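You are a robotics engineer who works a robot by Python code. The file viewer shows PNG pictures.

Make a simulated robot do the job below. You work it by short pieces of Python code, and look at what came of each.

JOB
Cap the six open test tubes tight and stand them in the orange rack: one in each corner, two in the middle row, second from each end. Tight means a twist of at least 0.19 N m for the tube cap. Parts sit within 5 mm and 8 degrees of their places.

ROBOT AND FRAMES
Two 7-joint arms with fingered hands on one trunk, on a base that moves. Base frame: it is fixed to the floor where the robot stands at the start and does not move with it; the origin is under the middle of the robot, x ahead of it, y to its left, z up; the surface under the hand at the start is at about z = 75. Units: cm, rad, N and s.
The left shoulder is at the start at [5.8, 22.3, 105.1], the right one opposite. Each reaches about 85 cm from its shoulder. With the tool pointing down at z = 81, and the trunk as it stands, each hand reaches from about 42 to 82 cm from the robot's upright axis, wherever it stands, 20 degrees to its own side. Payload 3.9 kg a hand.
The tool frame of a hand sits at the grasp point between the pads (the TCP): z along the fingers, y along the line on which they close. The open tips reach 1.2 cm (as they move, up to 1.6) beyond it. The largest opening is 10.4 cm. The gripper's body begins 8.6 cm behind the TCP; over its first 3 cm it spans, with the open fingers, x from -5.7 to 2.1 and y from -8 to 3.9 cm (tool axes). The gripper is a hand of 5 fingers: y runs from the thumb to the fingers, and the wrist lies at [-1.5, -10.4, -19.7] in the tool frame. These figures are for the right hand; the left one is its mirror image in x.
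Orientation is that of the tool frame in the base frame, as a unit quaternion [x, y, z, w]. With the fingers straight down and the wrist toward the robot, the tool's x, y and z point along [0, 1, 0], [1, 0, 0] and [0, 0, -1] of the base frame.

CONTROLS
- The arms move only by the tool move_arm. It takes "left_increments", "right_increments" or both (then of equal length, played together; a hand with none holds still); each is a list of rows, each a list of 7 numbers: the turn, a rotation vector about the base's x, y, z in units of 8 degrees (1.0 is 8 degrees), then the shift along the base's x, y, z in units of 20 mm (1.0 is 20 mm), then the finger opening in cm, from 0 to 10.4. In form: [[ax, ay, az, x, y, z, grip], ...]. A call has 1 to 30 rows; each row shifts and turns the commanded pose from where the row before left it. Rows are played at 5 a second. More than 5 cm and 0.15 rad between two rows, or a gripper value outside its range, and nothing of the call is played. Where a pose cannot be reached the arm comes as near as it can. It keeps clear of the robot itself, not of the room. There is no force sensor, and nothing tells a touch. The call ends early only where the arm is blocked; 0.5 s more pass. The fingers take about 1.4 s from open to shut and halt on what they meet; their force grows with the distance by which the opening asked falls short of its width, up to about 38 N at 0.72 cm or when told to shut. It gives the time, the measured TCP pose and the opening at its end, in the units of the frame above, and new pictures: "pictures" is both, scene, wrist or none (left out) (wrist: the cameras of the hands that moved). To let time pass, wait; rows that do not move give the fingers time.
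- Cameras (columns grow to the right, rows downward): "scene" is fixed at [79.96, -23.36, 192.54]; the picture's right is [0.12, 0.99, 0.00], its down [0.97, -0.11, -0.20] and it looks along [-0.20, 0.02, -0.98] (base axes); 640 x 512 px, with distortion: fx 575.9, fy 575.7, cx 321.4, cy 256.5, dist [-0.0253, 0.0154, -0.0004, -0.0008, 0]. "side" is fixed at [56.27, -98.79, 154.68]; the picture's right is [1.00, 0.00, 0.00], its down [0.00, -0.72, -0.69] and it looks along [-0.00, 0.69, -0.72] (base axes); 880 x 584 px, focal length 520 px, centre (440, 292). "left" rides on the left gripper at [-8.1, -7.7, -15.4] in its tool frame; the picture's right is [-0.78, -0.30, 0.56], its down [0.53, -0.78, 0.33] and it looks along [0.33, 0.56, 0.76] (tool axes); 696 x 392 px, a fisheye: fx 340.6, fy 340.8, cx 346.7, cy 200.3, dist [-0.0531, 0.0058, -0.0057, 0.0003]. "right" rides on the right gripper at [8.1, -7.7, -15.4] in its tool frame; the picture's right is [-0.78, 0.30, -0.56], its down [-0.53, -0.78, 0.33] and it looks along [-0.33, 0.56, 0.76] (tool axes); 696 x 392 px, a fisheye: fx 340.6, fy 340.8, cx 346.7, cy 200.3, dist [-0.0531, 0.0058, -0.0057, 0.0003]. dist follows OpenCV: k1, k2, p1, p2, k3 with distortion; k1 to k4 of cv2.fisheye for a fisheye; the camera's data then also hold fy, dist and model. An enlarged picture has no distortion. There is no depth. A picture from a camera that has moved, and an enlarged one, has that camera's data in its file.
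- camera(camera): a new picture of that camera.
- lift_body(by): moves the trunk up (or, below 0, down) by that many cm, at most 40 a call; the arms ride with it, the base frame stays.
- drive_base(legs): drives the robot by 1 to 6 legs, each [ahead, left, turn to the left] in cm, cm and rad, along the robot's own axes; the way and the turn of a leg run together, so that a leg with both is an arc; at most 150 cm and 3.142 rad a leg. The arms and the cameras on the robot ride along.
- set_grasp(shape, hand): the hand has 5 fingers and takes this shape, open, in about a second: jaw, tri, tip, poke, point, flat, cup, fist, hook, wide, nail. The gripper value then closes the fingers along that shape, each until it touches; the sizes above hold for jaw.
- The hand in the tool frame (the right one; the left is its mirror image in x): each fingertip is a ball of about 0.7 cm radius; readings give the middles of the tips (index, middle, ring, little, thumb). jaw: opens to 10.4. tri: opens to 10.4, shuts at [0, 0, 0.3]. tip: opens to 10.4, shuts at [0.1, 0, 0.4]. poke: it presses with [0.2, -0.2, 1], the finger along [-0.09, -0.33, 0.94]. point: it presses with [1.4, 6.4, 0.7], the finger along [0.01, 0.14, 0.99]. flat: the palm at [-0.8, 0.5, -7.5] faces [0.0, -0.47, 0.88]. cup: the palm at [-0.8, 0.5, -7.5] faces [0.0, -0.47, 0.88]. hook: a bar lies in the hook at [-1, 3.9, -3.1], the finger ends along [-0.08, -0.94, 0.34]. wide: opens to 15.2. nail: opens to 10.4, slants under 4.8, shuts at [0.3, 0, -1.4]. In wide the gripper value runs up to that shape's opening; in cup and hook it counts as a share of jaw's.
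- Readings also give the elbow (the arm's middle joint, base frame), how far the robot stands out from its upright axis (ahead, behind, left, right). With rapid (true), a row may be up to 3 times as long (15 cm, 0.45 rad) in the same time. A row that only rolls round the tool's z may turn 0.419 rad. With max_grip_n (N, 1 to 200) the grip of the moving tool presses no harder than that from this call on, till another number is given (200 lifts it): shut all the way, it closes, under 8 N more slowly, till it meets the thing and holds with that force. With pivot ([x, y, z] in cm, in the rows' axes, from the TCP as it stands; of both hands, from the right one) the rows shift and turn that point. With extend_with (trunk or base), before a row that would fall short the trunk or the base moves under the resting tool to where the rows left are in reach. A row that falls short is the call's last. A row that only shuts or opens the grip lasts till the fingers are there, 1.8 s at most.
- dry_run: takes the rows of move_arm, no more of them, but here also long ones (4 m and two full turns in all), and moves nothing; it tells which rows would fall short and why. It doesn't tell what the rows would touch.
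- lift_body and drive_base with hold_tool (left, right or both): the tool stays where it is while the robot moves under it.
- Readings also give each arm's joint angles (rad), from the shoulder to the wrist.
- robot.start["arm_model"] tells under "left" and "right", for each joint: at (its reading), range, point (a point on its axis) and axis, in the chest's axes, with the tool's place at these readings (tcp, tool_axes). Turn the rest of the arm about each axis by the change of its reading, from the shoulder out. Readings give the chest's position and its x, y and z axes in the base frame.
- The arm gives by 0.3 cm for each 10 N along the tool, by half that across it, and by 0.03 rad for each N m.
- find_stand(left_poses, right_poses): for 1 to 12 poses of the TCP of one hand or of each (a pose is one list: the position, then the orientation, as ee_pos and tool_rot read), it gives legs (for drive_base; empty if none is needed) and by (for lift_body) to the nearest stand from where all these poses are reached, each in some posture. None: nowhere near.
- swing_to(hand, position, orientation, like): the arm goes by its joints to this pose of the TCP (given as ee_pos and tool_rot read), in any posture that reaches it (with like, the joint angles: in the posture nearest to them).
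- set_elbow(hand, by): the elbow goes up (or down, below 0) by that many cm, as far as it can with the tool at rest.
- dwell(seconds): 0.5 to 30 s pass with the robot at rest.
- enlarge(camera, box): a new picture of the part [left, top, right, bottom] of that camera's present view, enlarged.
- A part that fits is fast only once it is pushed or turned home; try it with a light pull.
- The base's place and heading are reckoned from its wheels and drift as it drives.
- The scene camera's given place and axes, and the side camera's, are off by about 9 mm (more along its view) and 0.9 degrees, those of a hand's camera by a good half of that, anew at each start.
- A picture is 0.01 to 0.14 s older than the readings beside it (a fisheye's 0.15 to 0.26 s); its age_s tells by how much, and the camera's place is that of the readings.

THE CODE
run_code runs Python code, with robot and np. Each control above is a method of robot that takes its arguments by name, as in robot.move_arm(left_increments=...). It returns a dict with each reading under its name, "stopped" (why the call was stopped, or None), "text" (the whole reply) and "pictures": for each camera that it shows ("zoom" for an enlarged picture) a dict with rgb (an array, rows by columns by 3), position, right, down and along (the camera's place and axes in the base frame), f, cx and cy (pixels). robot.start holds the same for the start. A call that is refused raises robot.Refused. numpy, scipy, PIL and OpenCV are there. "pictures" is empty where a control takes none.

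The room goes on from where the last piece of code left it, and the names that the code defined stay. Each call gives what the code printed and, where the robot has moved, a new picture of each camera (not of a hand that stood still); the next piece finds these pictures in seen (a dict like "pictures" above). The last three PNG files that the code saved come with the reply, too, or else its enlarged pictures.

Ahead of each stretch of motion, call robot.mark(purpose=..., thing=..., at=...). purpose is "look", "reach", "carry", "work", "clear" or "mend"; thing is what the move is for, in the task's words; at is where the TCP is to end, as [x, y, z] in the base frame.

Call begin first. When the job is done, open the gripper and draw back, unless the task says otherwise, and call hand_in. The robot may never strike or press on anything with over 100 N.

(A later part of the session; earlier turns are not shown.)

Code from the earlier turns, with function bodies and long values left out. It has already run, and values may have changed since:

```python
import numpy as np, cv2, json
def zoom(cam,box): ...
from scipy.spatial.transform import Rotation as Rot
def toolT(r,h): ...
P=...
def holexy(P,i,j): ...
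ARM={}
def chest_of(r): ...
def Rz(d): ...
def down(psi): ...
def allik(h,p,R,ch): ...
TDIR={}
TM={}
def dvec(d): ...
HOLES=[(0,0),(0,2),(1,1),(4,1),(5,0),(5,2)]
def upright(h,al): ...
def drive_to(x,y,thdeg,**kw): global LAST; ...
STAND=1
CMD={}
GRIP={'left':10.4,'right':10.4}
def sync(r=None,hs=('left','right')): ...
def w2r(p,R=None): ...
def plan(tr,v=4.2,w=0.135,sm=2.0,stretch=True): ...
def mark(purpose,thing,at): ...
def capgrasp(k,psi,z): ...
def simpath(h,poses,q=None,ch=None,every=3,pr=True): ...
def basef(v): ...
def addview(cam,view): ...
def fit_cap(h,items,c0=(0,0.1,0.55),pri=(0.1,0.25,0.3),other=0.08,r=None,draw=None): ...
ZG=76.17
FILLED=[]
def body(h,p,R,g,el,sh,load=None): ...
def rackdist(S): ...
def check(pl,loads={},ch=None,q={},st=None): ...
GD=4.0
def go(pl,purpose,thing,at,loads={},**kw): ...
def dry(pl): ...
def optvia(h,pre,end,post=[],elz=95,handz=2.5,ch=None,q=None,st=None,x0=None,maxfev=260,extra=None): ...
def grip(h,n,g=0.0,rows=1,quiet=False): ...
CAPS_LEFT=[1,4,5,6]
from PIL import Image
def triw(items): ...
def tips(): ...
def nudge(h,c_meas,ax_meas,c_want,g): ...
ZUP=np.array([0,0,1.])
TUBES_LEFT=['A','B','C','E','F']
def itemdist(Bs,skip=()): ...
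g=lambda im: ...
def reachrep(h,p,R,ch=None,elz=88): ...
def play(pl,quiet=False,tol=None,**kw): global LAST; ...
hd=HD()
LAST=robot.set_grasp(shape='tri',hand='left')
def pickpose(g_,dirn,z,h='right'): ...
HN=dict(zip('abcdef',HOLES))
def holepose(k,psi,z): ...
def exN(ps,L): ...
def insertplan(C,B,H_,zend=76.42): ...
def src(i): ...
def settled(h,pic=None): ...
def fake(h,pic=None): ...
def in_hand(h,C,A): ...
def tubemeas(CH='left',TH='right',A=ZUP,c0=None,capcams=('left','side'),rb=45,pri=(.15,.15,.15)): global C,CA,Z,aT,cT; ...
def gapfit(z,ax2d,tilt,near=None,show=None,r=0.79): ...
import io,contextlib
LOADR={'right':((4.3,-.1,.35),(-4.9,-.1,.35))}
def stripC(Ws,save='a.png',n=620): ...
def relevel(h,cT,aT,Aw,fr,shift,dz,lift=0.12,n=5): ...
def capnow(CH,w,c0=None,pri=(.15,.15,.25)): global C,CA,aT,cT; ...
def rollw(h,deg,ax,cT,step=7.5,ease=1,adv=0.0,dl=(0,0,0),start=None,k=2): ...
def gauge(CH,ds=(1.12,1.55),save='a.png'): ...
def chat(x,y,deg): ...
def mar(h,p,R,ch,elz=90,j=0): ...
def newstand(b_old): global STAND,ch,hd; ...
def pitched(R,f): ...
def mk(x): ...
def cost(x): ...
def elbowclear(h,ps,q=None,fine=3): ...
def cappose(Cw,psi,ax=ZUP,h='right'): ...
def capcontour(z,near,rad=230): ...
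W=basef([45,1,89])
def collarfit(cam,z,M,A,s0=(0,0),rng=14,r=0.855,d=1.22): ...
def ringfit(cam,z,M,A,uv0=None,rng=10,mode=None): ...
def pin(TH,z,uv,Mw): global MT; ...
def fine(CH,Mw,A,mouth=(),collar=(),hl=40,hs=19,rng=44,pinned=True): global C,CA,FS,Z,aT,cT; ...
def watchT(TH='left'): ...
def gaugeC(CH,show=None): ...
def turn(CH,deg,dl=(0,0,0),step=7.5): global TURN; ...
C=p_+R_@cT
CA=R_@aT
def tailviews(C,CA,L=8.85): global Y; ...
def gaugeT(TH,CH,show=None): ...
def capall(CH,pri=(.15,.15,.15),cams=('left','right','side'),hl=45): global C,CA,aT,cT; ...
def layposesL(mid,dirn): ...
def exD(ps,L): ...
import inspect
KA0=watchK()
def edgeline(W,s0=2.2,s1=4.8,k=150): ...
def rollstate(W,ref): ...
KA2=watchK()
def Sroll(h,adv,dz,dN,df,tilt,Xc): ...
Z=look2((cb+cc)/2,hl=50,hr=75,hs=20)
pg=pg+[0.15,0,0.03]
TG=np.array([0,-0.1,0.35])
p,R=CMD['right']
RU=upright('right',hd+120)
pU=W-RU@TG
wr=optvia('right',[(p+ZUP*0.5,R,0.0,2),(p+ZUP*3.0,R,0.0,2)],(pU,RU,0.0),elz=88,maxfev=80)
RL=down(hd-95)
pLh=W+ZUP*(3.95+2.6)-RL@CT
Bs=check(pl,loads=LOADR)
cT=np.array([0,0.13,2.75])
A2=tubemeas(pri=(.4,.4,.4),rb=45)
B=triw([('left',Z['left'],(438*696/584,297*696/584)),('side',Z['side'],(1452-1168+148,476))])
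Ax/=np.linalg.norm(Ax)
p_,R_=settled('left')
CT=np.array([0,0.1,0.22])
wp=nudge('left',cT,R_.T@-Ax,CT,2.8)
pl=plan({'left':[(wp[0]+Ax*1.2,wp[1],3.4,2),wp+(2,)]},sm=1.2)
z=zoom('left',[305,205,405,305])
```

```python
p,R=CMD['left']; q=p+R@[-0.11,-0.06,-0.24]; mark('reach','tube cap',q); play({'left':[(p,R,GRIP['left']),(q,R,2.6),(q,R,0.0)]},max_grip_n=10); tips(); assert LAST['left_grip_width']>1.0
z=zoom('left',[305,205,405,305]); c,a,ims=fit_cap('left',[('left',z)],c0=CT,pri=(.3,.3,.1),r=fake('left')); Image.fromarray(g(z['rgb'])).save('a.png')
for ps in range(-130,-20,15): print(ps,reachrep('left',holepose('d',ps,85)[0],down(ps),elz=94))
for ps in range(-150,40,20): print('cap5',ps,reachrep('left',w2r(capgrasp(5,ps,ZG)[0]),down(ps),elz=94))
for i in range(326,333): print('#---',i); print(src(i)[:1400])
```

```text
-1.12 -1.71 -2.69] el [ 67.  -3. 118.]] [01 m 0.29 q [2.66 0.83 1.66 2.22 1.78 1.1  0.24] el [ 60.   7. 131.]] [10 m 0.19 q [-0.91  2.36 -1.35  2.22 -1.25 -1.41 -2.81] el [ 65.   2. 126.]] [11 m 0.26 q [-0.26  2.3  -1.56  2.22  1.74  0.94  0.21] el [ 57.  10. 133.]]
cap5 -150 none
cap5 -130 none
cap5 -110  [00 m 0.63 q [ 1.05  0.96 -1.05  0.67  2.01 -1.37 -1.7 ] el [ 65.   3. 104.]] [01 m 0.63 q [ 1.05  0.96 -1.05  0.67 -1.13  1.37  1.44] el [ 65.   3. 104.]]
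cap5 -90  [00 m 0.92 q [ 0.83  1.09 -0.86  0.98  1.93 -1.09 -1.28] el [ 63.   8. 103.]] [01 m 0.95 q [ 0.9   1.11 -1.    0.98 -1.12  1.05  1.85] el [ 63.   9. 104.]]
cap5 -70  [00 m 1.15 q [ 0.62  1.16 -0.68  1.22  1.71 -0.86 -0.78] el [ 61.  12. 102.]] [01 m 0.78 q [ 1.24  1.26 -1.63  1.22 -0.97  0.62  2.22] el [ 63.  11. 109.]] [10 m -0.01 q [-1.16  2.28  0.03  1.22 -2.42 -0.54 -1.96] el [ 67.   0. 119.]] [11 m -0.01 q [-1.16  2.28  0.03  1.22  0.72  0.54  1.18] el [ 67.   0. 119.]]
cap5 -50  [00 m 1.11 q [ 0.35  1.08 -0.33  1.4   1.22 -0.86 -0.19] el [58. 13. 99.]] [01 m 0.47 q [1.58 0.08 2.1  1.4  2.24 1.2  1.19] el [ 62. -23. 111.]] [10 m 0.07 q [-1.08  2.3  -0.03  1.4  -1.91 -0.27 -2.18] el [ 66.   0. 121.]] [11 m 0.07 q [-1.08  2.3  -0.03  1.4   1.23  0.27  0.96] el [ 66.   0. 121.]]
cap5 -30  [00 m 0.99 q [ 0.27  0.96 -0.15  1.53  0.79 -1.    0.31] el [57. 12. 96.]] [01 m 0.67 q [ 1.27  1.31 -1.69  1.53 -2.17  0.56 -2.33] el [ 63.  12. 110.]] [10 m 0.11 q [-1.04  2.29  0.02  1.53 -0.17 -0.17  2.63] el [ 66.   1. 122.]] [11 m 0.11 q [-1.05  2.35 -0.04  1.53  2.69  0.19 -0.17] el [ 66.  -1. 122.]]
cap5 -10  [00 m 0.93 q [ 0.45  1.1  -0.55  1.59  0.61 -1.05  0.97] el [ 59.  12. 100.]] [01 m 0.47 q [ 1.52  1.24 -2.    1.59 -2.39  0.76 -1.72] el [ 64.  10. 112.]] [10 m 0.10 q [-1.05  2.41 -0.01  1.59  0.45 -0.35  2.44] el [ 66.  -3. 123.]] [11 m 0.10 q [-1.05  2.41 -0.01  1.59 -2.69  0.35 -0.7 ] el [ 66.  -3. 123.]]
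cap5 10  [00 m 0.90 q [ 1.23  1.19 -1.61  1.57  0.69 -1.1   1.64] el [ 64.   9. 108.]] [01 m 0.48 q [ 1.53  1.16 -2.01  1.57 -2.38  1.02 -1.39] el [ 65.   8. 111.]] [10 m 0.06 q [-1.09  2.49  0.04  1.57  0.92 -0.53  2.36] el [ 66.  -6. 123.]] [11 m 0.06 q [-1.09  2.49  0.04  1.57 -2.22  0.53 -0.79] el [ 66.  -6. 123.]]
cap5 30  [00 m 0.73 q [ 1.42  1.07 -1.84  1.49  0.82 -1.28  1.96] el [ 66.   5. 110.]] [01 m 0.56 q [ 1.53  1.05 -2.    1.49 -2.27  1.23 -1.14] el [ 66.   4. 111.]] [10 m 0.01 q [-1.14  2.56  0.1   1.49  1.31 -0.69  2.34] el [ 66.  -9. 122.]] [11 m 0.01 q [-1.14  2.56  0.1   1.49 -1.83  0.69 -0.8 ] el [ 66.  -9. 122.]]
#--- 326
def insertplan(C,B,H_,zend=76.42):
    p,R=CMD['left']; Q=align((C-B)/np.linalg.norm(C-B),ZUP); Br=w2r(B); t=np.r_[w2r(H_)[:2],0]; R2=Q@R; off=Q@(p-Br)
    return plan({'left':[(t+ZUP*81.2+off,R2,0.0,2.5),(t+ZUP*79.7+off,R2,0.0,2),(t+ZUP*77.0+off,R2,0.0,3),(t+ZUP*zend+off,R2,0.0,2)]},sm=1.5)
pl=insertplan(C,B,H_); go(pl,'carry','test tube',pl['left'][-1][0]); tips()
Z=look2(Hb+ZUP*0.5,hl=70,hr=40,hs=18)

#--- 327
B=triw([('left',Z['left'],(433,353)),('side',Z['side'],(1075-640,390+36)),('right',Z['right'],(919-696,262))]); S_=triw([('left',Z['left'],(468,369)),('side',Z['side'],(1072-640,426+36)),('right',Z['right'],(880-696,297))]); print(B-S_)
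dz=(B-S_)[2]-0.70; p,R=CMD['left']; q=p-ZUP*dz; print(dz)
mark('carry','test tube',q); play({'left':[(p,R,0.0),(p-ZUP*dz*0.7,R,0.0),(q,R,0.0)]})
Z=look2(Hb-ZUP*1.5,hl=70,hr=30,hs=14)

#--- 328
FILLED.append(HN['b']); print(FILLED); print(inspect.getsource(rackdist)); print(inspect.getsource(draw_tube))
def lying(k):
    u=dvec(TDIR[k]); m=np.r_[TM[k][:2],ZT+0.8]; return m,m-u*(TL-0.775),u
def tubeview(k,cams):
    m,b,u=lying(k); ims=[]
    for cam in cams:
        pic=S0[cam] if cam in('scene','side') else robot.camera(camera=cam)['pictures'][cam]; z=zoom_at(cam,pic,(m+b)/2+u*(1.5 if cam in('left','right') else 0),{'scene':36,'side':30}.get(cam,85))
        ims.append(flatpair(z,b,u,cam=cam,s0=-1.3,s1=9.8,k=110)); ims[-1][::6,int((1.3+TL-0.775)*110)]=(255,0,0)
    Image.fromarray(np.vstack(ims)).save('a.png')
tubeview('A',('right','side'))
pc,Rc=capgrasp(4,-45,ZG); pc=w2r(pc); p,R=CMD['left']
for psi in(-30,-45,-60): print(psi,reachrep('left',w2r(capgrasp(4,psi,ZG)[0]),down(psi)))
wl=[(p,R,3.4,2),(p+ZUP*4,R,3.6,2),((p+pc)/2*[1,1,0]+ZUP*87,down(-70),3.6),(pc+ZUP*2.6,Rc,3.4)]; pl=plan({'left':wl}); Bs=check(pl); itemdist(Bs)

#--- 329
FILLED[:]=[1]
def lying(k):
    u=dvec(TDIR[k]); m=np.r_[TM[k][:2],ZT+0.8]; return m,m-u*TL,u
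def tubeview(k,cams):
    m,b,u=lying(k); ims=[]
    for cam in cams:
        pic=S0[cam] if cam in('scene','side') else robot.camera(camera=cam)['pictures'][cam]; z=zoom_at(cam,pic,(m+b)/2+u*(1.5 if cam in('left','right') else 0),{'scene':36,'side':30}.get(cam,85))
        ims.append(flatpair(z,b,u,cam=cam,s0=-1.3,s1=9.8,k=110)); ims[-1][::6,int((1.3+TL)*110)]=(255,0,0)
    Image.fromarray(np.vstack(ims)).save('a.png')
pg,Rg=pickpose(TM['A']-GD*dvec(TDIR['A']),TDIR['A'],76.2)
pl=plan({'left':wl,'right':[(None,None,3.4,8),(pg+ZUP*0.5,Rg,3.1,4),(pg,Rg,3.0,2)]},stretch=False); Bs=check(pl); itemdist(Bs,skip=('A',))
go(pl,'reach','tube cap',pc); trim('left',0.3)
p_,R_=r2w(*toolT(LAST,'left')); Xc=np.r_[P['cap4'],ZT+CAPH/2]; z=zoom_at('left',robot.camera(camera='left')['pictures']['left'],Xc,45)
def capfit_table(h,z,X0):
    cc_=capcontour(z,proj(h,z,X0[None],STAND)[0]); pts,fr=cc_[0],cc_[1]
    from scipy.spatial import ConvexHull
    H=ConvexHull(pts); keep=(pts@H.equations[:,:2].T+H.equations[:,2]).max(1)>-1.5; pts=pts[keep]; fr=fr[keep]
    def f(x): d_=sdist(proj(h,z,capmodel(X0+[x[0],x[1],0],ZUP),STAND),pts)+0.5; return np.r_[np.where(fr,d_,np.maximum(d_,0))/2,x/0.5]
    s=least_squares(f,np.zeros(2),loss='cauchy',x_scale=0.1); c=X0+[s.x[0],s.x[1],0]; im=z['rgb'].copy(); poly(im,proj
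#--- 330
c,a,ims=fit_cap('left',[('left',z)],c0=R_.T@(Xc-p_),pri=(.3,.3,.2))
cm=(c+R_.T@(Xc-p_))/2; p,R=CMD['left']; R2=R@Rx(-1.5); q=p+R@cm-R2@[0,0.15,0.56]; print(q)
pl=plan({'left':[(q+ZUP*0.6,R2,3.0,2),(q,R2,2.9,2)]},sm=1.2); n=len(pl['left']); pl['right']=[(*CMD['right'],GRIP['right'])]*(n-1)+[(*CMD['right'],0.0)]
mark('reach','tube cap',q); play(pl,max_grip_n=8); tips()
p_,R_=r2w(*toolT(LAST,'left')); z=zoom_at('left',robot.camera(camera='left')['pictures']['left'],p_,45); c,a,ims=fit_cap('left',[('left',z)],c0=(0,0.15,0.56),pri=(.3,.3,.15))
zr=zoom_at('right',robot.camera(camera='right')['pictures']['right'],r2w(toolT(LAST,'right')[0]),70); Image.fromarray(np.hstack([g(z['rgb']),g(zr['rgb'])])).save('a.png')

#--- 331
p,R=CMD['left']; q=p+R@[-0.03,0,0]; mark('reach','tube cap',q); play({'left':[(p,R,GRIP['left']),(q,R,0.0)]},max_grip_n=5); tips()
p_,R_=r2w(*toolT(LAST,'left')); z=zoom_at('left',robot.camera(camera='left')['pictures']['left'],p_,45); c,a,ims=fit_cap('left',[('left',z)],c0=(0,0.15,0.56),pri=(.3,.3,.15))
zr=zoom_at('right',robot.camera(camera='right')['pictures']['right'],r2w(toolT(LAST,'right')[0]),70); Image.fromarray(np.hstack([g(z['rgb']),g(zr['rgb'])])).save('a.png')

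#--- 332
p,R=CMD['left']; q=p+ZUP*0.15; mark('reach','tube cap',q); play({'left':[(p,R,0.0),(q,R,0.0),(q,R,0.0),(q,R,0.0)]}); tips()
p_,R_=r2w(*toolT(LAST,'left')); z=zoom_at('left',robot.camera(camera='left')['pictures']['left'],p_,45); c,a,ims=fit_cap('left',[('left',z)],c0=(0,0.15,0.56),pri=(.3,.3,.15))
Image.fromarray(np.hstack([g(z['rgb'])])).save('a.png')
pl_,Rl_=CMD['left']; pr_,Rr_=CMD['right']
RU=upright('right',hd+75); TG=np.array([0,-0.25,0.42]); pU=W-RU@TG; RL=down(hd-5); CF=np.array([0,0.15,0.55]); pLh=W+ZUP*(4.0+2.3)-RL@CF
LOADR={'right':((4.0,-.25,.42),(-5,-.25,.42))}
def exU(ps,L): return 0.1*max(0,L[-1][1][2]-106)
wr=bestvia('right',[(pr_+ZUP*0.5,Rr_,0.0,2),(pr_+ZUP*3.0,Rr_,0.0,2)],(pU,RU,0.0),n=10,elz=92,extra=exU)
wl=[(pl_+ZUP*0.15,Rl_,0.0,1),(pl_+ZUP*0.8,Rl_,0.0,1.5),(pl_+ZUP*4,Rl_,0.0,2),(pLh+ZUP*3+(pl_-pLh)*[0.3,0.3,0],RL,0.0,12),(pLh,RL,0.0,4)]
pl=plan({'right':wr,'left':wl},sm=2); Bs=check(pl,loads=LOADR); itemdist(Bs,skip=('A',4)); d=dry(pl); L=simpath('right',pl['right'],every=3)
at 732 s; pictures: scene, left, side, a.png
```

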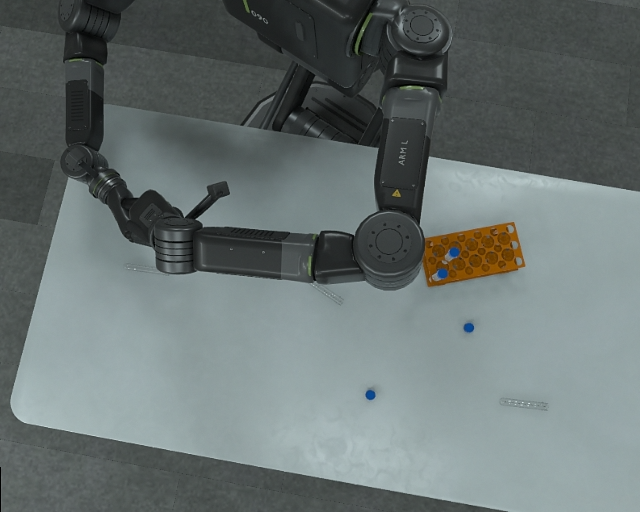

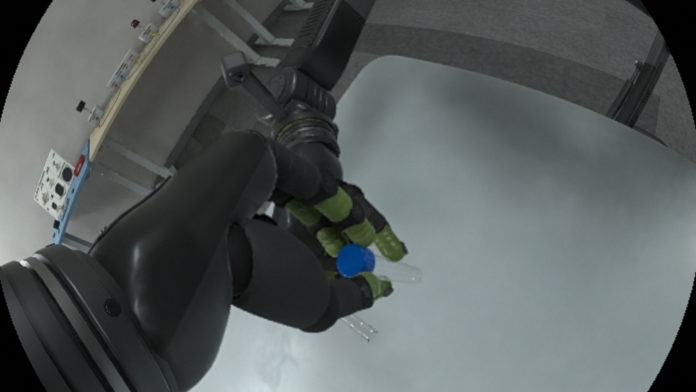

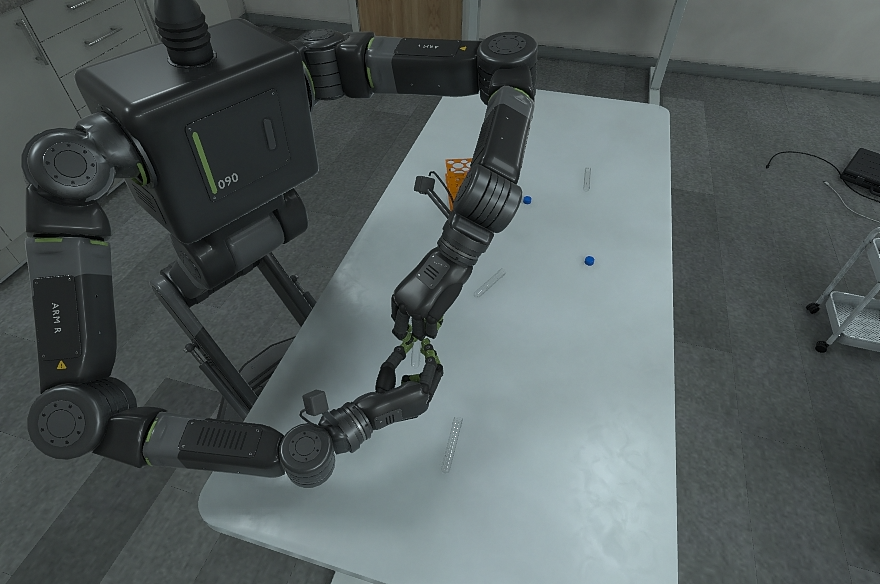

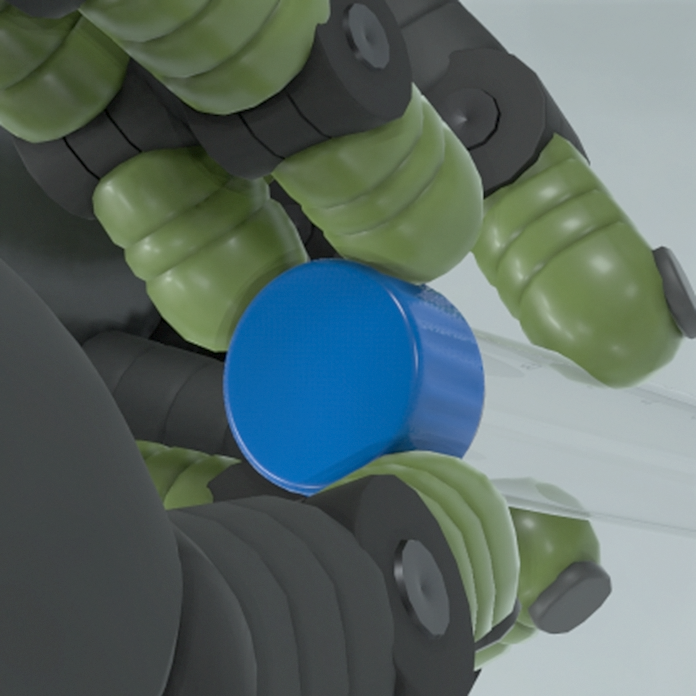

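```python
tips(); print(c,a)
for ps in range(-130,-20,15): print(ps,str(reachrep('left',holepose('d',ps,85)[0],down(ps),elz=94))[:100])
pg,Rg=pickpose(TM['C']-GD*dvec(TDIR['C']),TDIR['C'],76.2); print(reachrep('right',pg,Rg,elz=85))
LOADL={'left':(CT,CT+[0,0,8.8])}; pH,RH=holepose('d',-90,91.0); p,R=CMD['right']; pl_,Rl_=CMD['left']
wr=optvia('right',[(p,R,4.5,2),(p-R[:,2]*4.5,R,5.0,2)],(pg+ZUP*2.8,Rg,3.5),elz=88,maxfev=100,extra=exN)
pl=plan({'right':wr,'left':[(None,None,0.0,4.5),(pl_+[0.3,3,1.0],Rl_,0.0,2),(np.r_[pH[0]-2,-3,97.0],down(-100),0.0),(pH+ZUP*4+[0,-4,0],RH,0.0),(pH,RH,0.0,3)]},sm=2,stretch=False); Bs=check(pl,loads=LOADL); itemdist(Bs,skip=('C',)); d=dry(pl); L=simpath('right',pl['right'],every=3);  L=simpath('left',pl['left'],every=3)
```

```text
left w 1.22 [[-0.88, 1.14, 0.37], [0.92, 1.45, 0.41], [0.01, -1.58, 0.32]]
right w 1.06 [[0.94, 1.13, 0.36], [-0.89, 1.06, 0.36], [0.06, -1.44, 0.29]]
[-0.11 -0.15  0.19] [-0.02 -0.   -1.  ]
-130  [00 m 0.42 q [ 1.92  0.65  1.93  1.72 -2.13 -1.55  2.58] el [ 67.  -5. 120.]] [01 m 0.60 q [ 2.15  
-115  [00 m 0.30 q [ 1.86  0.68  1.9   1.74 -1.97 -1.66  2.7 ] el [ 67.  -4. 119.]] [01 m 0.64 q [ 2.27  
-100  [00 m 0.21 q [-0.95  0.7   1.27  1.79  1.83 -1.74 -1.53] el [ 35.  26. 101.]] [01 m 0.63 q [ 2.31  
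-85  [00 m 0.27 q [-0.82  0.59  1.32  1.85  1.71 -1.74 -1.31] el [33. 24. 97.]] [01 m 0.61 q [ 2.35  0.8
-70  [00 m 0.32 q [-0.76  0.49  1.37  1.93  1.62 -1.69 -1.1 ] el [31. 22. 95.]] [01 m 0.58 q [2.29 0.83 
-55  [00 m 0.37 q [-0.78  0.41  1.39  2.02  1.54 -1.57 -0.89] el [28. 21. 94.]] [01 m 0.49 q [2.42 0.85 
-40  [00 m 0.29 q [-0.86  0.35  1.37  2.12  1.46 -1.39 -0.64] el [26. 21. 96.]] [01 m 0.39 q [2.55 0.84 
-25  [00 m 0.29 q [ 1.83  0.7   1.89  2.22 -1.12 -1.71 -2.69] el [ 67.  -3. 118.]] [01 m 0.29 q [2.66 0.
 [00 m 0.83 q [ 1.24  0.43 -1.58  1.49  0.74 -0.87  0.84] el [ 18. -65. 102.]] [01 m 0.54 q [ 1.54  0.36 -2.03  1.49 -2.32  0.65 -1.99] el [ 22. -66. 110.]]
right via [ 0.    0.05  0.03  0.05  0.08 -0.07] cost 0.02
left: arm-table 24.9 hand-table 6.0 rack 0.8(row 20) joint margin 0.13(j2) maxdq 0.17 ikerr 0.000 end q [ 2.01  2.44 -1.69  1.87  1.97 -1.65 -1.33] elbow [ 33.  27. 105.]
right: arm-table 8.0 hand-table 2.8 rack 46.4(row 20) joint margin 0.34(j5) maxdq 0.18 ikerr 0.000 end q [ 1.42  0.44 -1.75  1.54  0.83 -0.82  0.95] elbow [ 19. -67. 107.]
left-right clearance [-0.7 -0.7 -0.7 -0.1  0.6  1.7  3.9  6.1  9.  13.1 17.4 21.7 26.  28.  29.9 31.9 33.6 33.6 33.6 33.6 33.6 33.6 33.6 33.6 33.6 33.6]
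left to loose parts 11.5 (row 13)
right to loose parts 26.8 (row 3)
rows 25 | every row is in reach
right 0 [ 0.71  0.57 -0.95  1.42  2.51 -0.81 -0.14] el [  8. -62.  92.] err 0.000 dq 0.02
right 3 [ 0.71  0.57 -0.95  1.42  2.51 -0.81 -0.14] el [  8. -62.  92.] err 0.000 dq 0.00
right 6 [ 0.74  0.59 -0.93  1.33  2.53 -0.9  -0.16] el [  8. -63.  93.] err 0.000 dq 0.04
right 9 [ 0.93  0.67 -1.11  1.4   2.26 -0.76  0.  ] el [  8. -66.  97.] err 0.000 dq 0.11
right 12 [ 1.2   0.67 -1.42  1.5   1.83 -0.62  0.37] el [ 11. -68. 103.] err 0.000 dq 0.16
right 15 [ 1.38  0.58 -1.64  1.54  1.31 -0.63  0.72] el [ 15. -68. 106.] err 0.000 dq 0.18
right 18 [ 1.42  0.45 -1.74  1.54  0.87 -0.8   0.93] el [ 19. -67. 107.] err 0.000 dq 0.11
right 21 [ 1.42  0.44 -1.75  1.54  0.83 -0.82  0.95] el [ 19. -67. 107.] err 0.000 dq 0.00
right 24 [ 1.42  0.44 -1.75  1.54  0.83 -0.82  0.95] el [ 19. -67. 107.] err 0.000 dq 0.00
right 25 [ 1.42  0.44 -1.75  1.54  0.83 -0.82  0.95] el [ 19. -67. 107.] err 0.000 dq 0.00
left 0 [ 1.74  0.51 -1.74  1.61  2.13 -0.96 -0.74] el [ 66. -13. 116.] err 0.000 dq 0.01
left 3 [ 1.74  0.51 -1.74  1.61  2.13 -0.96 -0.74] el [ 66. -13. 116.] err 0.000 dq 0.00
left 6 [ 1.74  0.54 -1.74  1.64  2.13 -0.96 -0.74] el [ 66. -12. 117.] err 0.000 dq 0.03
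left 9 [ 1.82  0.83 -1.79  1.93  2.06 -0.91 -0.62] el [ 67.  -3. 118.] err 0.000 dq 0.14
left 12 [ 1.92  1.29 -1.84  2.24  1.98 -0.97 -0.55] el [ 63.  12. 116.] err 0.000 dq 0.16
left 15 [ 1.99  1.8  -1.79  2.35  2.   -1.21 -0.67] el [ 52.  23. 112.] err 0.000 dq 0.17
left 18 [ 2.01  2.19 -1.65  2.25  2.05 -1.48 -0.89] el [ 41.  27. 107.] err 0.000 dq 0.11
left 21 [ 2.    2.38 -1.61  2.    2.03 -1.63 -1.14] el [ 35.  27. 106.] err 0.000 dq 0.08
left 24 [ 2.01  2.43 -1.68  1.88  1.98 -1.65 -1.31] el [ 34.  27. 105.] err 0.000 dq 0.05
left 25 [ 2.01  2.44 -1.69  1.87  1.97 -1.65 -1.33] el [ 33.  27. 105.] err 0.000 dq 0.02
at 732 s; pictures: scene, side
```

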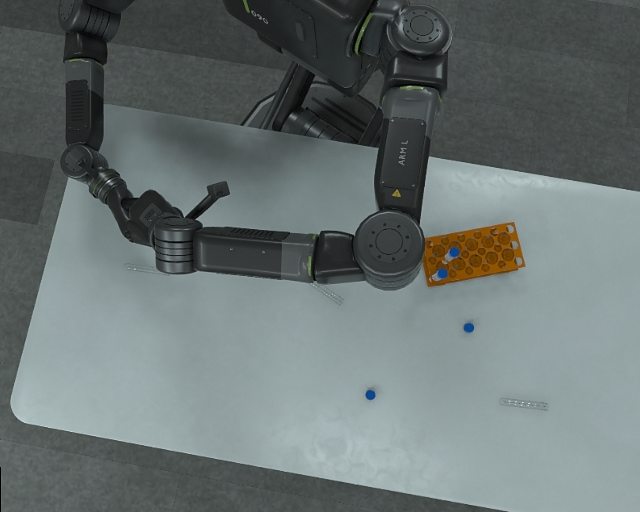

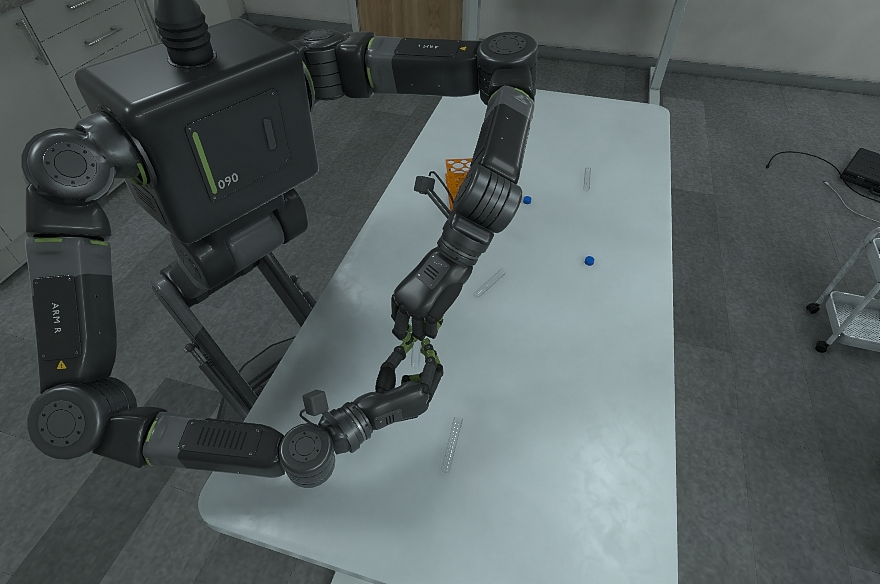

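```python
for ps in(-130,-115,-100,-85,-70):
    pH,RH=holepose('a',ps,91.0)
    pl=plan({'left':[(pl_+[0.3,3,1.0],Rl_,0.0,2),(pH+ZUP*2+[0,-6,0],RH,0.0,10),(pH,RH,0.0,3),(pH-ZUP*6,RH,0.0,3),(pH-ZUP*6,RH,3.2,3),(pH-ZUP*2,RH,3.2,3)]},sm=1); s=io.StringIO()
    with contextlib.redirect_stdout(s): Bs=check(pl)
    dd=[min((np.hypot(np.maximum(np.linalg.norm(b[0][:,:2]-holexy(P,*HN[k]),axis=1)-1.0,0),np.maximum(b[0][:,2]-85.5,0))-b[0][:,3]).min() for b in Bs['left']) for k in 'bc']
    print(ps,np.round(dd,2),s.getvalue().split('\n')[0][30:])
```

```text
-130 [3.36 0.29] e 8.8 rack 0.3(row 21) joint margin 0.28(j4) maxdq 0.14 ikerr 0.000 end q [ 1.82  2.08 -1.85  2.1   2.08 -1.48 -1.55] elbow [ 44.  27. 111.]
-115 [4.14 0.51] e 8.8 rack 0.5(row 21) joint margin 0.22(j4) maxdq 0.16 ikerr 0.000 end q [ 1.86  2.18 -1.86  2.15  2.03 -1.39 -1.35] elbow [ 41.  27. 109.]
-100 [3.75 1.03] e 8.8 rack 1.0(row 21) joint margin 0.15(j4) maxdq 0.17 ikerr 0.000 end q [ 1.91  2.29 -1.86  2.22  1.95 -1.31 -1.14] elbow [ 38.  28. 108.]
-85 [3.46 1.7 ] e 8.8 rack 1.7(row 21) joint margin 0.08(j4) maxdq 0.18 ikerr 0.000 end q [ 1.95  2.4  -1.86  2.29  1.84 -1.24 -0.9 ] elbow [ 34.  27. 106.]
-70 [3.38 2.4 ]  8.8 rack 2.4(row 20) joint margin 0.05(j2) maxdq 0.61 ikerr 0.085 end q [ 1.99  2.49 -1.87  2.38  1.69 -1.19 -0.63] elbow [ 32.  27. 105.]
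at 732 s; pictures: none, as the robot has not moved
```

```python
x0,y0,t0=LAST['robot x, y, heading']; ch0=chest_of(LAST)
pC=pickpose(TM['C']-GD*dvec(TDIR['C']),TDIR['C'],76.2); pB=pickpose(TM['B']-GD*dvec(TDIR['B']),TDIR['B'],76.2)
def marB(h,p,R,ch_,elz):  # shoulder branch 0, wrist j6<0, j3 on the present side
    o=allik(h,p,R,ch_)
    if o is None: return -9
    Q,m,el=o; best=-9
    for i in(0,1):
        for j in(0,1):
            ok=(el[:,2]>elz)&(Q[i,j,:,5]<0)&(Q[i,j,:,2]<0)&(Q[i,j,:,0]>0)&(Q[i,j,:,4]>-0.8)
            if ok.any(): best=max(best,m[i,j][ok].max())
    return best
ne=np.array([0.962,-0.272]); res=[]
for th in(-30,-24,-18,-12,-6):
  for y in(-28,-24,-20,-16,-12):
    for e in(16,19,22):
        x=(36.4-e-ne[1]*y)/ne[0]; c_=chat(x,y,th)
        r=[marB('right',*pC,c_,86),marB('right',*pB,c_,86)]+[max(marB('left',w2r(capgrasp(k,ps,ZG)[0]),down(ps),c_,94) for ps in(th-30,th,th+30)) for k in(5,6)]+[max(min(marB('left',holepose(k,ps,z)[0],down(ps),c_,94) for z in(85,91)) for ps in(-100,-70,-40)) for k in 'ade']
        res.append((min(r),x,y,th,e,np.round(r,2)))
res.sort(key=lambda r:-r[0])
for r in res[:14]: print('%.2f x %.1f y %d th %d edge %d'%r[:5],r[5])
```

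```text
0.48 x 17.8 y -12 th -12 edge 16 [0.69 0.48 0.66 0.98 0.5  0.71 0.62]
0.48 x 14.7 y -12 th -12 edge 19 [0.79 0.48 0.48 1.13 0.62 0.7  0.69]
0.48 x 16.7 y -16 th -6 edge 16 [0.57 0.48 0.49 1.13 0.65 0.69 0.63]
0.41 x 17.8 y -12 th -18 edge 16 [0.77 0.41 0.85 0.94 0.42 0.64 0.56]
0.41 x 17.8 y -12 th -6 edge 16 [0.62 0.51 0.41 1.04 0.59 0.71 0.7 ]
0.40 x 16.7 y -16 th -12 edge 16 [0.64 0.4  0.72 1.07 0.56 0.67 0.62]
0.39 x 15.6 y -20 th -6 edge 16 [0.54 0.39 0.56 1.23 0.72 0.82 0.76]
0.38 x 14.7 y -12 th -18 edge 19 [0.88 0.38 0.75 1.08 0.54 0.7  0.66]
0.37 x 13.6 y -16 th -12 edge 19 [0.75 0.37 0.51 1.22 0.68 0.73 0.67]
0.31 x 17.8 y -12 th -24 edge 16 [0.86 0.31 1.03 0.9  0.34 0.58 0.51]
0.31 x 11.6 y -12 th -18 edge 22 [0.99 0.31 0.37 1.24 0.66 0.69 0.67]
0.30 x 16.7 y -16 th -18 edge 16 [0.72 0.3  0.92 1.02 0.48 0.64 0.63]
0.29 x 15.6 y -20 th -12 edge 16 [0.61 0.29 0.79 1.17 0.63 0.59 0.7 ]
0.27 x 14.4 y -24 th -6 edge 16 [0.52 0.27 0.57 1.14 0.72 0.78 0.74]
at 732 s; pictures: none, as the robot has not moved
```

```python
def tostand(p,R,x,y,th):
    Q=Rz(th-np.degrees(t0)); return np.array([x,y,0])+Q@(p-[x0,y0,0]),Q@R
F0=list(FILLED); FILLED[:]=range(6)
for x,y,th in((16.2,-17,-9),(15.6,-20,-6),(15.6,-20,-10),(16.7,-16,-12),(17.8,-12,-12),(14.5,-18,-9)):
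    c_=chat(x,y,th); o=[]
    for Wk in(KA0,KA2):
        p,R=tostand(*toolT(Wk['rd'],'left'),x,y,th); q=np.array(Wk['rd']['left_joint angles']); L=simpath('left',[(p,R,0)],q,c_,pr=False); b=body('left',p,R,0,L[0][1],c_[0]+c_[1]@ARM['left']['pt'][1],None); o.append(rackdist(np.vstack(b)))
    r=[marB('right',*pC,c_,86),marB('right',*pB,c_,86)]+[max(marB('left',w2r(capgrasp(k,ps,ZG)[0]),down(ps),c_,94) for ps in(th-30,th,th+30)) for k in(5,6)]
    print((x,y,th),'rack',np.round(o,1),'margins',np.round(r,2),'spot',tostand(basef([36,-4,76]),np.eye(3),x,y,th)[0].round(1),'edge %.1f'%(36.4-ne@[x,y]))
FILLED[:]=F0
print(reachrep('right',*pB,chat(15.6,-20,-6),86)); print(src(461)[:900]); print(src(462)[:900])
```

```text
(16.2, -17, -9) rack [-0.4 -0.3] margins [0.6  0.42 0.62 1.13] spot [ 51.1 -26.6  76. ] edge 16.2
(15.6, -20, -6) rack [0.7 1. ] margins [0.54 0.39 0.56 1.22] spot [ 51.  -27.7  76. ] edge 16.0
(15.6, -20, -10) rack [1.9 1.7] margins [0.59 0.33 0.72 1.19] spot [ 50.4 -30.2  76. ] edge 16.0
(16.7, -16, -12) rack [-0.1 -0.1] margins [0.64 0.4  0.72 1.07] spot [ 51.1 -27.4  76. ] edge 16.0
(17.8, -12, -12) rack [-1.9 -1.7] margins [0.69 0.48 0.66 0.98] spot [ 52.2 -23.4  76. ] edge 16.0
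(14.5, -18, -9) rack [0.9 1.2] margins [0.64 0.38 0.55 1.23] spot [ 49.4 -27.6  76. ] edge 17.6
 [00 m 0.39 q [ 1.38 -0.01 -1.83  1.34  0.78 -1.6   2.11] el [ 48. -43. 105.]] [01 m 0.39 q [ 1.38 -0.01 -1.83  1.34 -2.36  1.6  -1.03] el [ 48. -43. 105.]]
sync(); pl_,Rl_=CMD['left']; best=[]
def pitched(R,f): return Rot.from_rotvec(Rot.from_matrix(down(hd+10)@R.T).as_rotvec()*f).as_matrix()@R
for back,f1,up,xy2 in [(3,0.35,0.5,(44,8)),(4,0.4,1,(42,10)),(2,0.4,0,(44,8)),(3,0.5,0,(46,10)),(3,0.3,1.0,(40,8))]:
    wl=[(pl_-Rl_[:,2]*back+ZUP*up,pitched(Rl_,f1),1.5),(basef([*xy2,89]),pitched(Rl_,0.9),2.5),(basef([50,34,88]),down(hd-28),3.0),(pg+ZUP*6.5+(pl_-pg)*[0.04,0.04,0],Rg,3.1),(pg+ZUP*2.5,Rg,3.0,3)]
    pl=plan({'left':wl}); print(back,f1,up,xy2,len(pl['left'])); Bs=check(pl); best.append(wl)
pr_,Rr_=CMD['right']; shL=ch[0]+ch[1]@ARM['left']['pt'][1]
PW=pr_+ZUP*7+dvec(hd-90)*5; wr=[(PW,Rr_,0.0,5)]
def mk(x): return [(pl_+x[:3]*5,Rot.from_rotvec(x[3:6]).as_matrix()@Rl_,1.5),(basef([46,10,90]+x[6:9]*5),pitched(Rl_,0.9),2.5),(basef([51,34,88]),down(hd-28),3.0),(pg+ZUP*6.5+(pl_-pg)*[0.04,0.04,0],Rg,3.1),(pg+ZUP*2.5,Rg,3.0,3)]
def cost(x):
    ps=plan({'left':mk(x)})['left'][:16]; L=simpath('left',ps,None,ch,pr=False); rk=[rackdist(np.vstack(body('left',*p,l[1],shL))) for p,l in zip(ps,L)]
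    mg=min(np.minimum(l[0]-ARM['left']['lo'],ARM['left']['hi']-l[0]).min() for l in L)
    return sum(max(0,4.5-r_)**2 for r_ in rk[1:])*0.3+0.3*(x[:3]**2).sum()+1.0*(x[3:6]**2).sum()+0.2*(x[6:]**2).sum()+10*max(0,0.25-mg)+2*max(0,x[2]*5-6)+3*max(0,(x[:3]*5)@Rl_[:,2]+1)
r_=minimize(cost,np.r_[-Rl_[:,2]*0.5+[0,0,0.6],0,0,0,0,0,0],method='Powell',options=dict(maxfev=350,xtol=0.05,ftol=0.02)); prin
at 732 s; pictures: none, as the robot has not moved
```

```python
print(HN,HOLES,{k:holexy(P,*HN[k]).round(1) for k in HN})
ix=lambda k:[i for i,hh in enumerate(HOLES) if tuple(hh)==tuple(HN[k])][0]
F0=list(FILLED); FILLED[:]=[ix(k) for k in 'bcdf']
for x,y,th in((15.6,-20,-6),(15.6,-20,-10),(15.0,-22,-8),(14.4,-24,-6)):
    c_=chat(x,y,th); o=[]
    for sh_ in(0,-4):
        Wk=KA0; p,R=tostand(*toolT(Wk['rd'],'left'),x,y,th); p=p+dvec(th+90)*sh_; q=np.array(Wk['rd']['left_joint angles']); L=simpath('left',[(p,R,0)],q,c_,pr=False); b=body('left',p,R,0,L[0][1],c_[0]+c_[1]@ARM['left']['pt'][1],None); o.append(rackdist(np.vstack(b)))
    r=[marB('right',*pC,c_,86),marB('right',*pB,c_,86)]+[max(marB('left',w2r(capgrasp(k,ps,ZG)[0]),down(ps),c_,94) for ps in(th-30,th,th+30)) for k in(5,6)]
    print((x,y,th),'rack',np.round(o,1),'margins',np.round(r,2),[[round(min(marB('left',holepose(k,ps,z)[0],down(ps),c_,94) for z in(85,91)),2) for ps in(-100,-70)] for k in 'adef'])
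FILLED[:]=F0
```

```text
{'a': (0, 0), 'b': (0, 2), 'c': (1, 1), 'd': (4, 1), 'e': (5, 0), 'f': (5, 2)} [(0, 0), (0, 2), (1, 1), (4, 1), (5, 0), (5, 2)] {'a': array([59.1,  0.3]), 'b': array([65.9,  0.7]), 'c': array([62.3,  3.9]), 'd': array([61.6, 14.2]), 'e': array([57.9, 17.3]), 'f': array([64.7, 17.8])}
(15.6, -20, -6) rack [4.  6.4] margins [0.54 0.39 0.56 1.22] [[np.float64(0.72), np.float64(0.5)], [np.float64(0.6), np.float64(0.81)], [np.float64(0.6), np.float64(0.76)], [np.float64(0.51), np.float64(0.78)]]
(15.6, -20, -10) rack [5.1 6.6] margins [0.59 0.33 0.72 1.19] [[np.float64(0.66), np.float64(0.44)], [np.float64(0.6), np.float64(0.77)], [np.float64(0.55), np.float64(0.69)], [np.float64(0.53), np.float64(0.78)]]
(15.0, -22, -8) rack [6.3 7.8] margins [0.55 0.3  0.67 1.21] [[np.float64(0.73), np.float64(0.51)], [np.float64(0.58), np.float64(0.82)], [np.float64(0.55), np.float64(0.66)], [np.float64(0.5), np.float64(0.74)]]
(14.4, -24, -6) rack [6.9 8.6] margins [0.52 0.27 0.56 1.14] [[np.float64(0.72), np.float64(0.59)], [np.float64(0.53), np.float64(0.78)], [np.float64(0.51), np.float64(0.74)], [np.float64(0.45), np.float64(0.7)]]
at 732 s; pictures: none, as the robot has not moved
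```

```python
NS=(15.6,-20,-9)
def fromstand(p,R,x,y,th):
    Q=Rz(np.degrees(t0)-th); return np.array([x0,y0,0])+Q@(p-[x,y,0]),Q@R
pgN,RgN=fromstand(pC[0]+ZUP*5.5,pC[1],*NS); print(pgN); p,R=CMD['right']; pl_,Rl_=CMD['left']
wr=optvia('right',[(p,R,4.5,2),(p-R[:,2]*4.5,R,5.0,2)],(pgN,RgN,3.5),elz=88,maxfev=100,extra=exN)
pl=plan({'right':wr,'left':[(None,None,0.0,4.5),(pl_+[0.3,3,1.0],Rl_,0.0,2),(basef([47,16,97]),down(hd-80),0.0,8)]},sm=2,stretch=False); Bs=check(pl,loads=LOADL); itemdist(Bs); d=dry(pl); L=simpath('right',pl['right'],every=4)
print(tostand(basef([47,16,97]),np.eye(3),*NS)[0])
```

```text
[ 32.03 -73.66  81.7 ]
right via [-0.05  0.03  0.19 -0.03  0.18 -0.04] cost 0.20
left: arm-table 33.3 hand-table 8.3 rack 25.7(row 15) joint margin 0.73(j5) maxdq 0.05 ikerr 0.000 end q [ 1.84  0.9  -1.76  1.73  2.1  -1.   -0.71] elbow [ 67.  -1. 118.]
right: arm-table 8.0 hand-table 5.5 rack 47.9(row 3) joint margin 0.33(j5) maxdq 0.17 ikerr 0.000 end q [ 1.24  1.21 -1.53  2.03  0.66 -1.    1.2 ] elbow [ -6. -68. 109.]
left-right clearance [-0.7 -0.7 -0.7 -0.1  0.6  1.7  4.1  6.9  9.4 11.9 14.8 17.9 21.2 24.7 28.  29.3 30.2 30.4 30.6 30.8 31. ]
left to loose parts 10.9 (row 0)
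right to loose parts 8.2 (row 5)
rows 20 | every row is in reach
right 0 [ 0.71  0.57 -0.95  1.42  2.51 -0.81 -0.14] el [  8. -62.  92.] err 0.000 dq 0.02
right 4 [ 0.71  0.57 -0.94  1.41  2.51 -0.82 -0.14] el [  8. -62.  92.] err 0.000 dq 0.01
right 8 [ 0.82  0.77 -1.01  1.48  2.4  -0.8  -0.  ] el [  4. -66.  97.] err 0.000 dq 0.10
right 12 [ 1.15  1.05 -1.33  1.76  1.85 -0.7   0.57] el [ -1. -69. 106.] err 0.000 dq 0.17
right 16 [ 1.29  1.17 -1.47  1.95  1.17 -0.85  1.  ] el [ -4. -69. 109.] err 0.000 dq 0.17
right 20 [ 1.24  1.21 -1.53  2.03  0.66 -1.    1.2 ] el [ -6. -68. 109.] err 0.000 dq 0.04
[ 64.52 -11.55  97.  ]
at 732 s; pictures: scene, side
```

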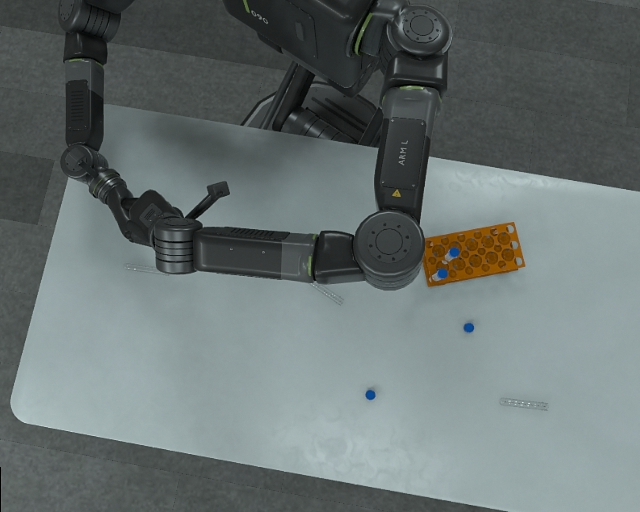

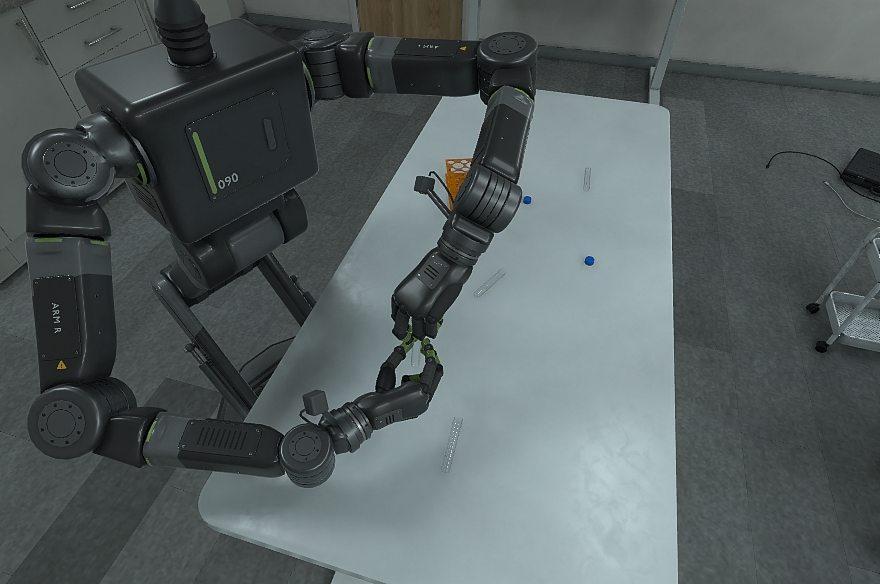

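```python
go(pl,'carry','test tube',pl['left'][-1][0]); tips(); assert LAST['left_grip_width']>1.0
z=zoom('left',[305,205,405,305]); c,a,ims=fit_cap('left',[('left',z)],c0=CT,pri=(.3,.3,.1),r=fake('left')); Image.fromarray(g(z['rgb'])).save('a.png')
```

```text
rows 20 | every row is in reach
right t=737.1 pos [ 31.87 -73.37  81.67] err [-0.16  0.29 -0.03] rot err [-0. -0.  0.] grip 3.60
left t=737.1 pos [ 63.09 -38.95  97.03] err [-0.01 -0.17  0.03] rot err [ 0.  0. -0.] grip 1.21
left w 1.21 [[-0.79, 1.1, 0.42], [0.93, 1.25, 0.33], [0.02, -1.65, 0.28]]
right w 3.60 [[0.91, 2.4, 0.46], [-0.89, 2.49, 0.44], [0.02, -2.52, 0.3]]
cap centre [0.1  0.11 0.6 ] +- [0.01 0.01 0.03] tilt deg (x,y) [-0.7 -3.4] +- [1.2 1.8] shifts [0. 0.] cost 5.6
at 737 s; pictures: scene, right, left, side, a.png
```

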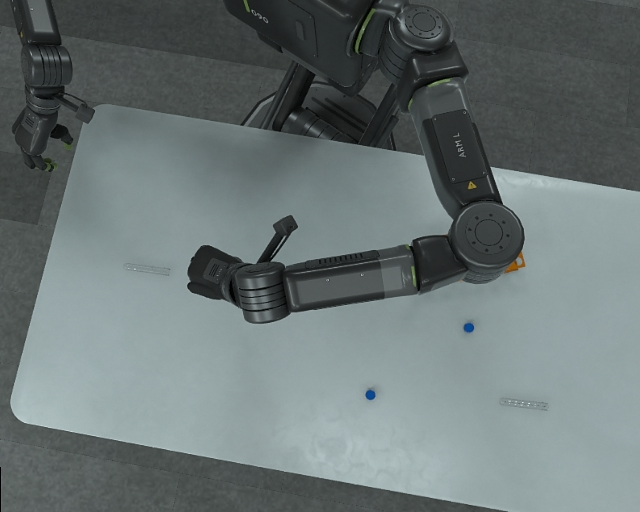

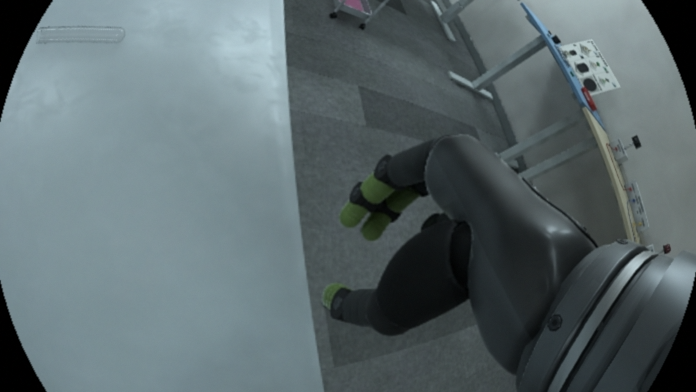

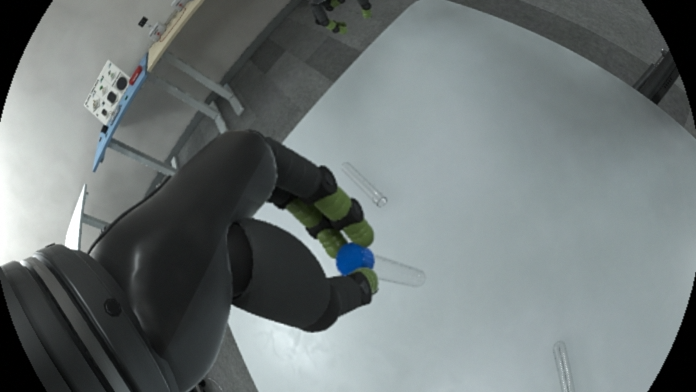

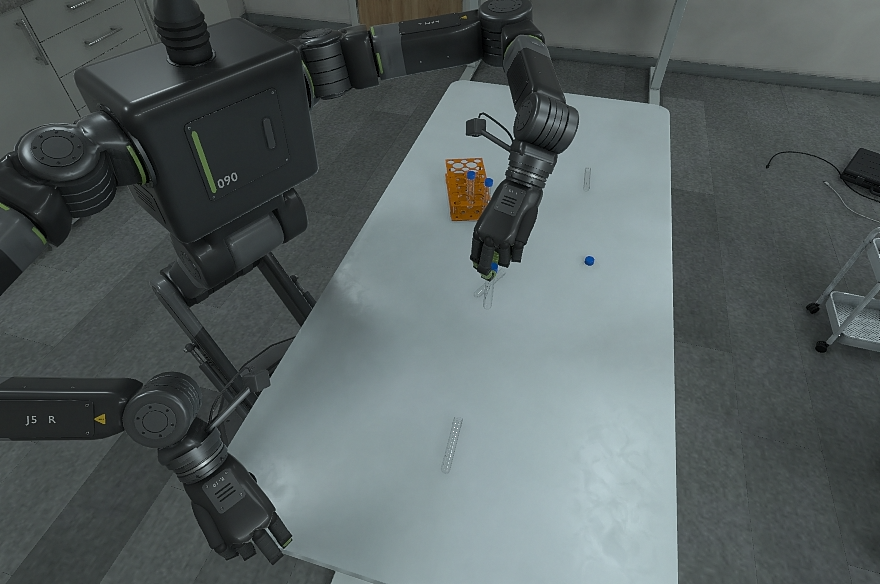

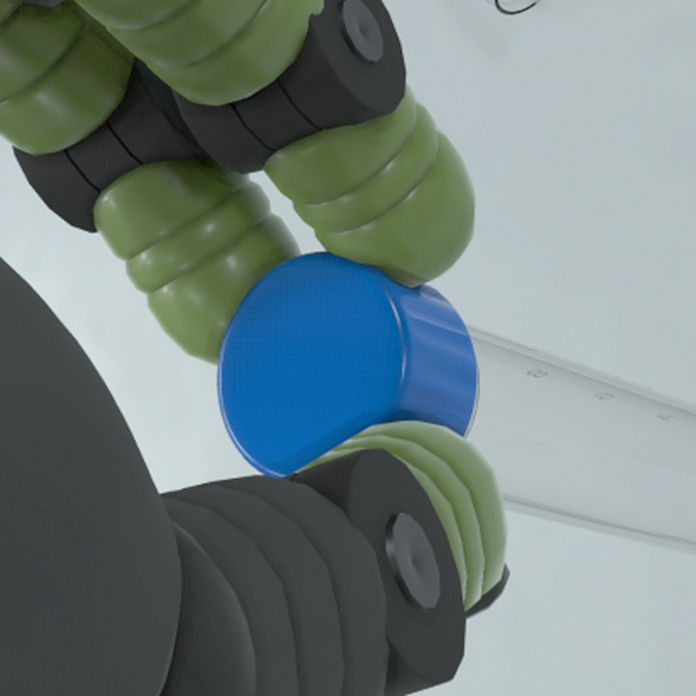

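```python
b_old=list(LAST['robot x, y, heading']); mark('carry','test tube',holepose('d',-85,91.0)[0]); r=drive_to(*NS); print(r['stopped'],r['robot x, y, heading']); tips()
newstand(b_old); sync(); print(hd,STAND)
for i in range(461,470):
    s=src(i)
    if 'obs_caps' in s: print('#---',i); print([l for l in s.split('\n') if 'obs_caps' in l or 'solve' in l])
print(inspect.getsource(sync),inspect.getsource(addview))
```

```text
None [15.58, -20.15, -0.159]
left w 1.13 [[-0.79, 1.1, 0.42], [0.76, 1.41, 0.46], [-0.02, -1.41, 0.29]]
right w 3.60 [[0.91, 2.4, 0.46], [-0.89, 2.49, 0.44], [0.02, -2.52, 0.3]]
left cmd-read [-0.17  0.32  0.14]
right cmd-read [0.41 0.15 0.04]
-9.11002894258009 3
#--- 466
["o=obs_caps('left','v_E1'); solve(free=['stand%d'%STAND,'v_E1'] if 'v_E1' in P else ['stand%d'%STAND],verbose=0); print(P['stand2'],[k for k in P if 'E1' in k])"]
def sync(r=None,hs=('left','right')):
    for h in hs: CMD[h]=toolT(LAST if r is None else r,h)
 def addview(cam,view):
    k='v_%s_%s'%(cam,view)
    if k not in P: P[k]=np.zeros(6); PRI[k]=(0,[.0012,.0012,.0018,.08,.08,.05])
at 739 s; pictures: scene, right, left, side
```

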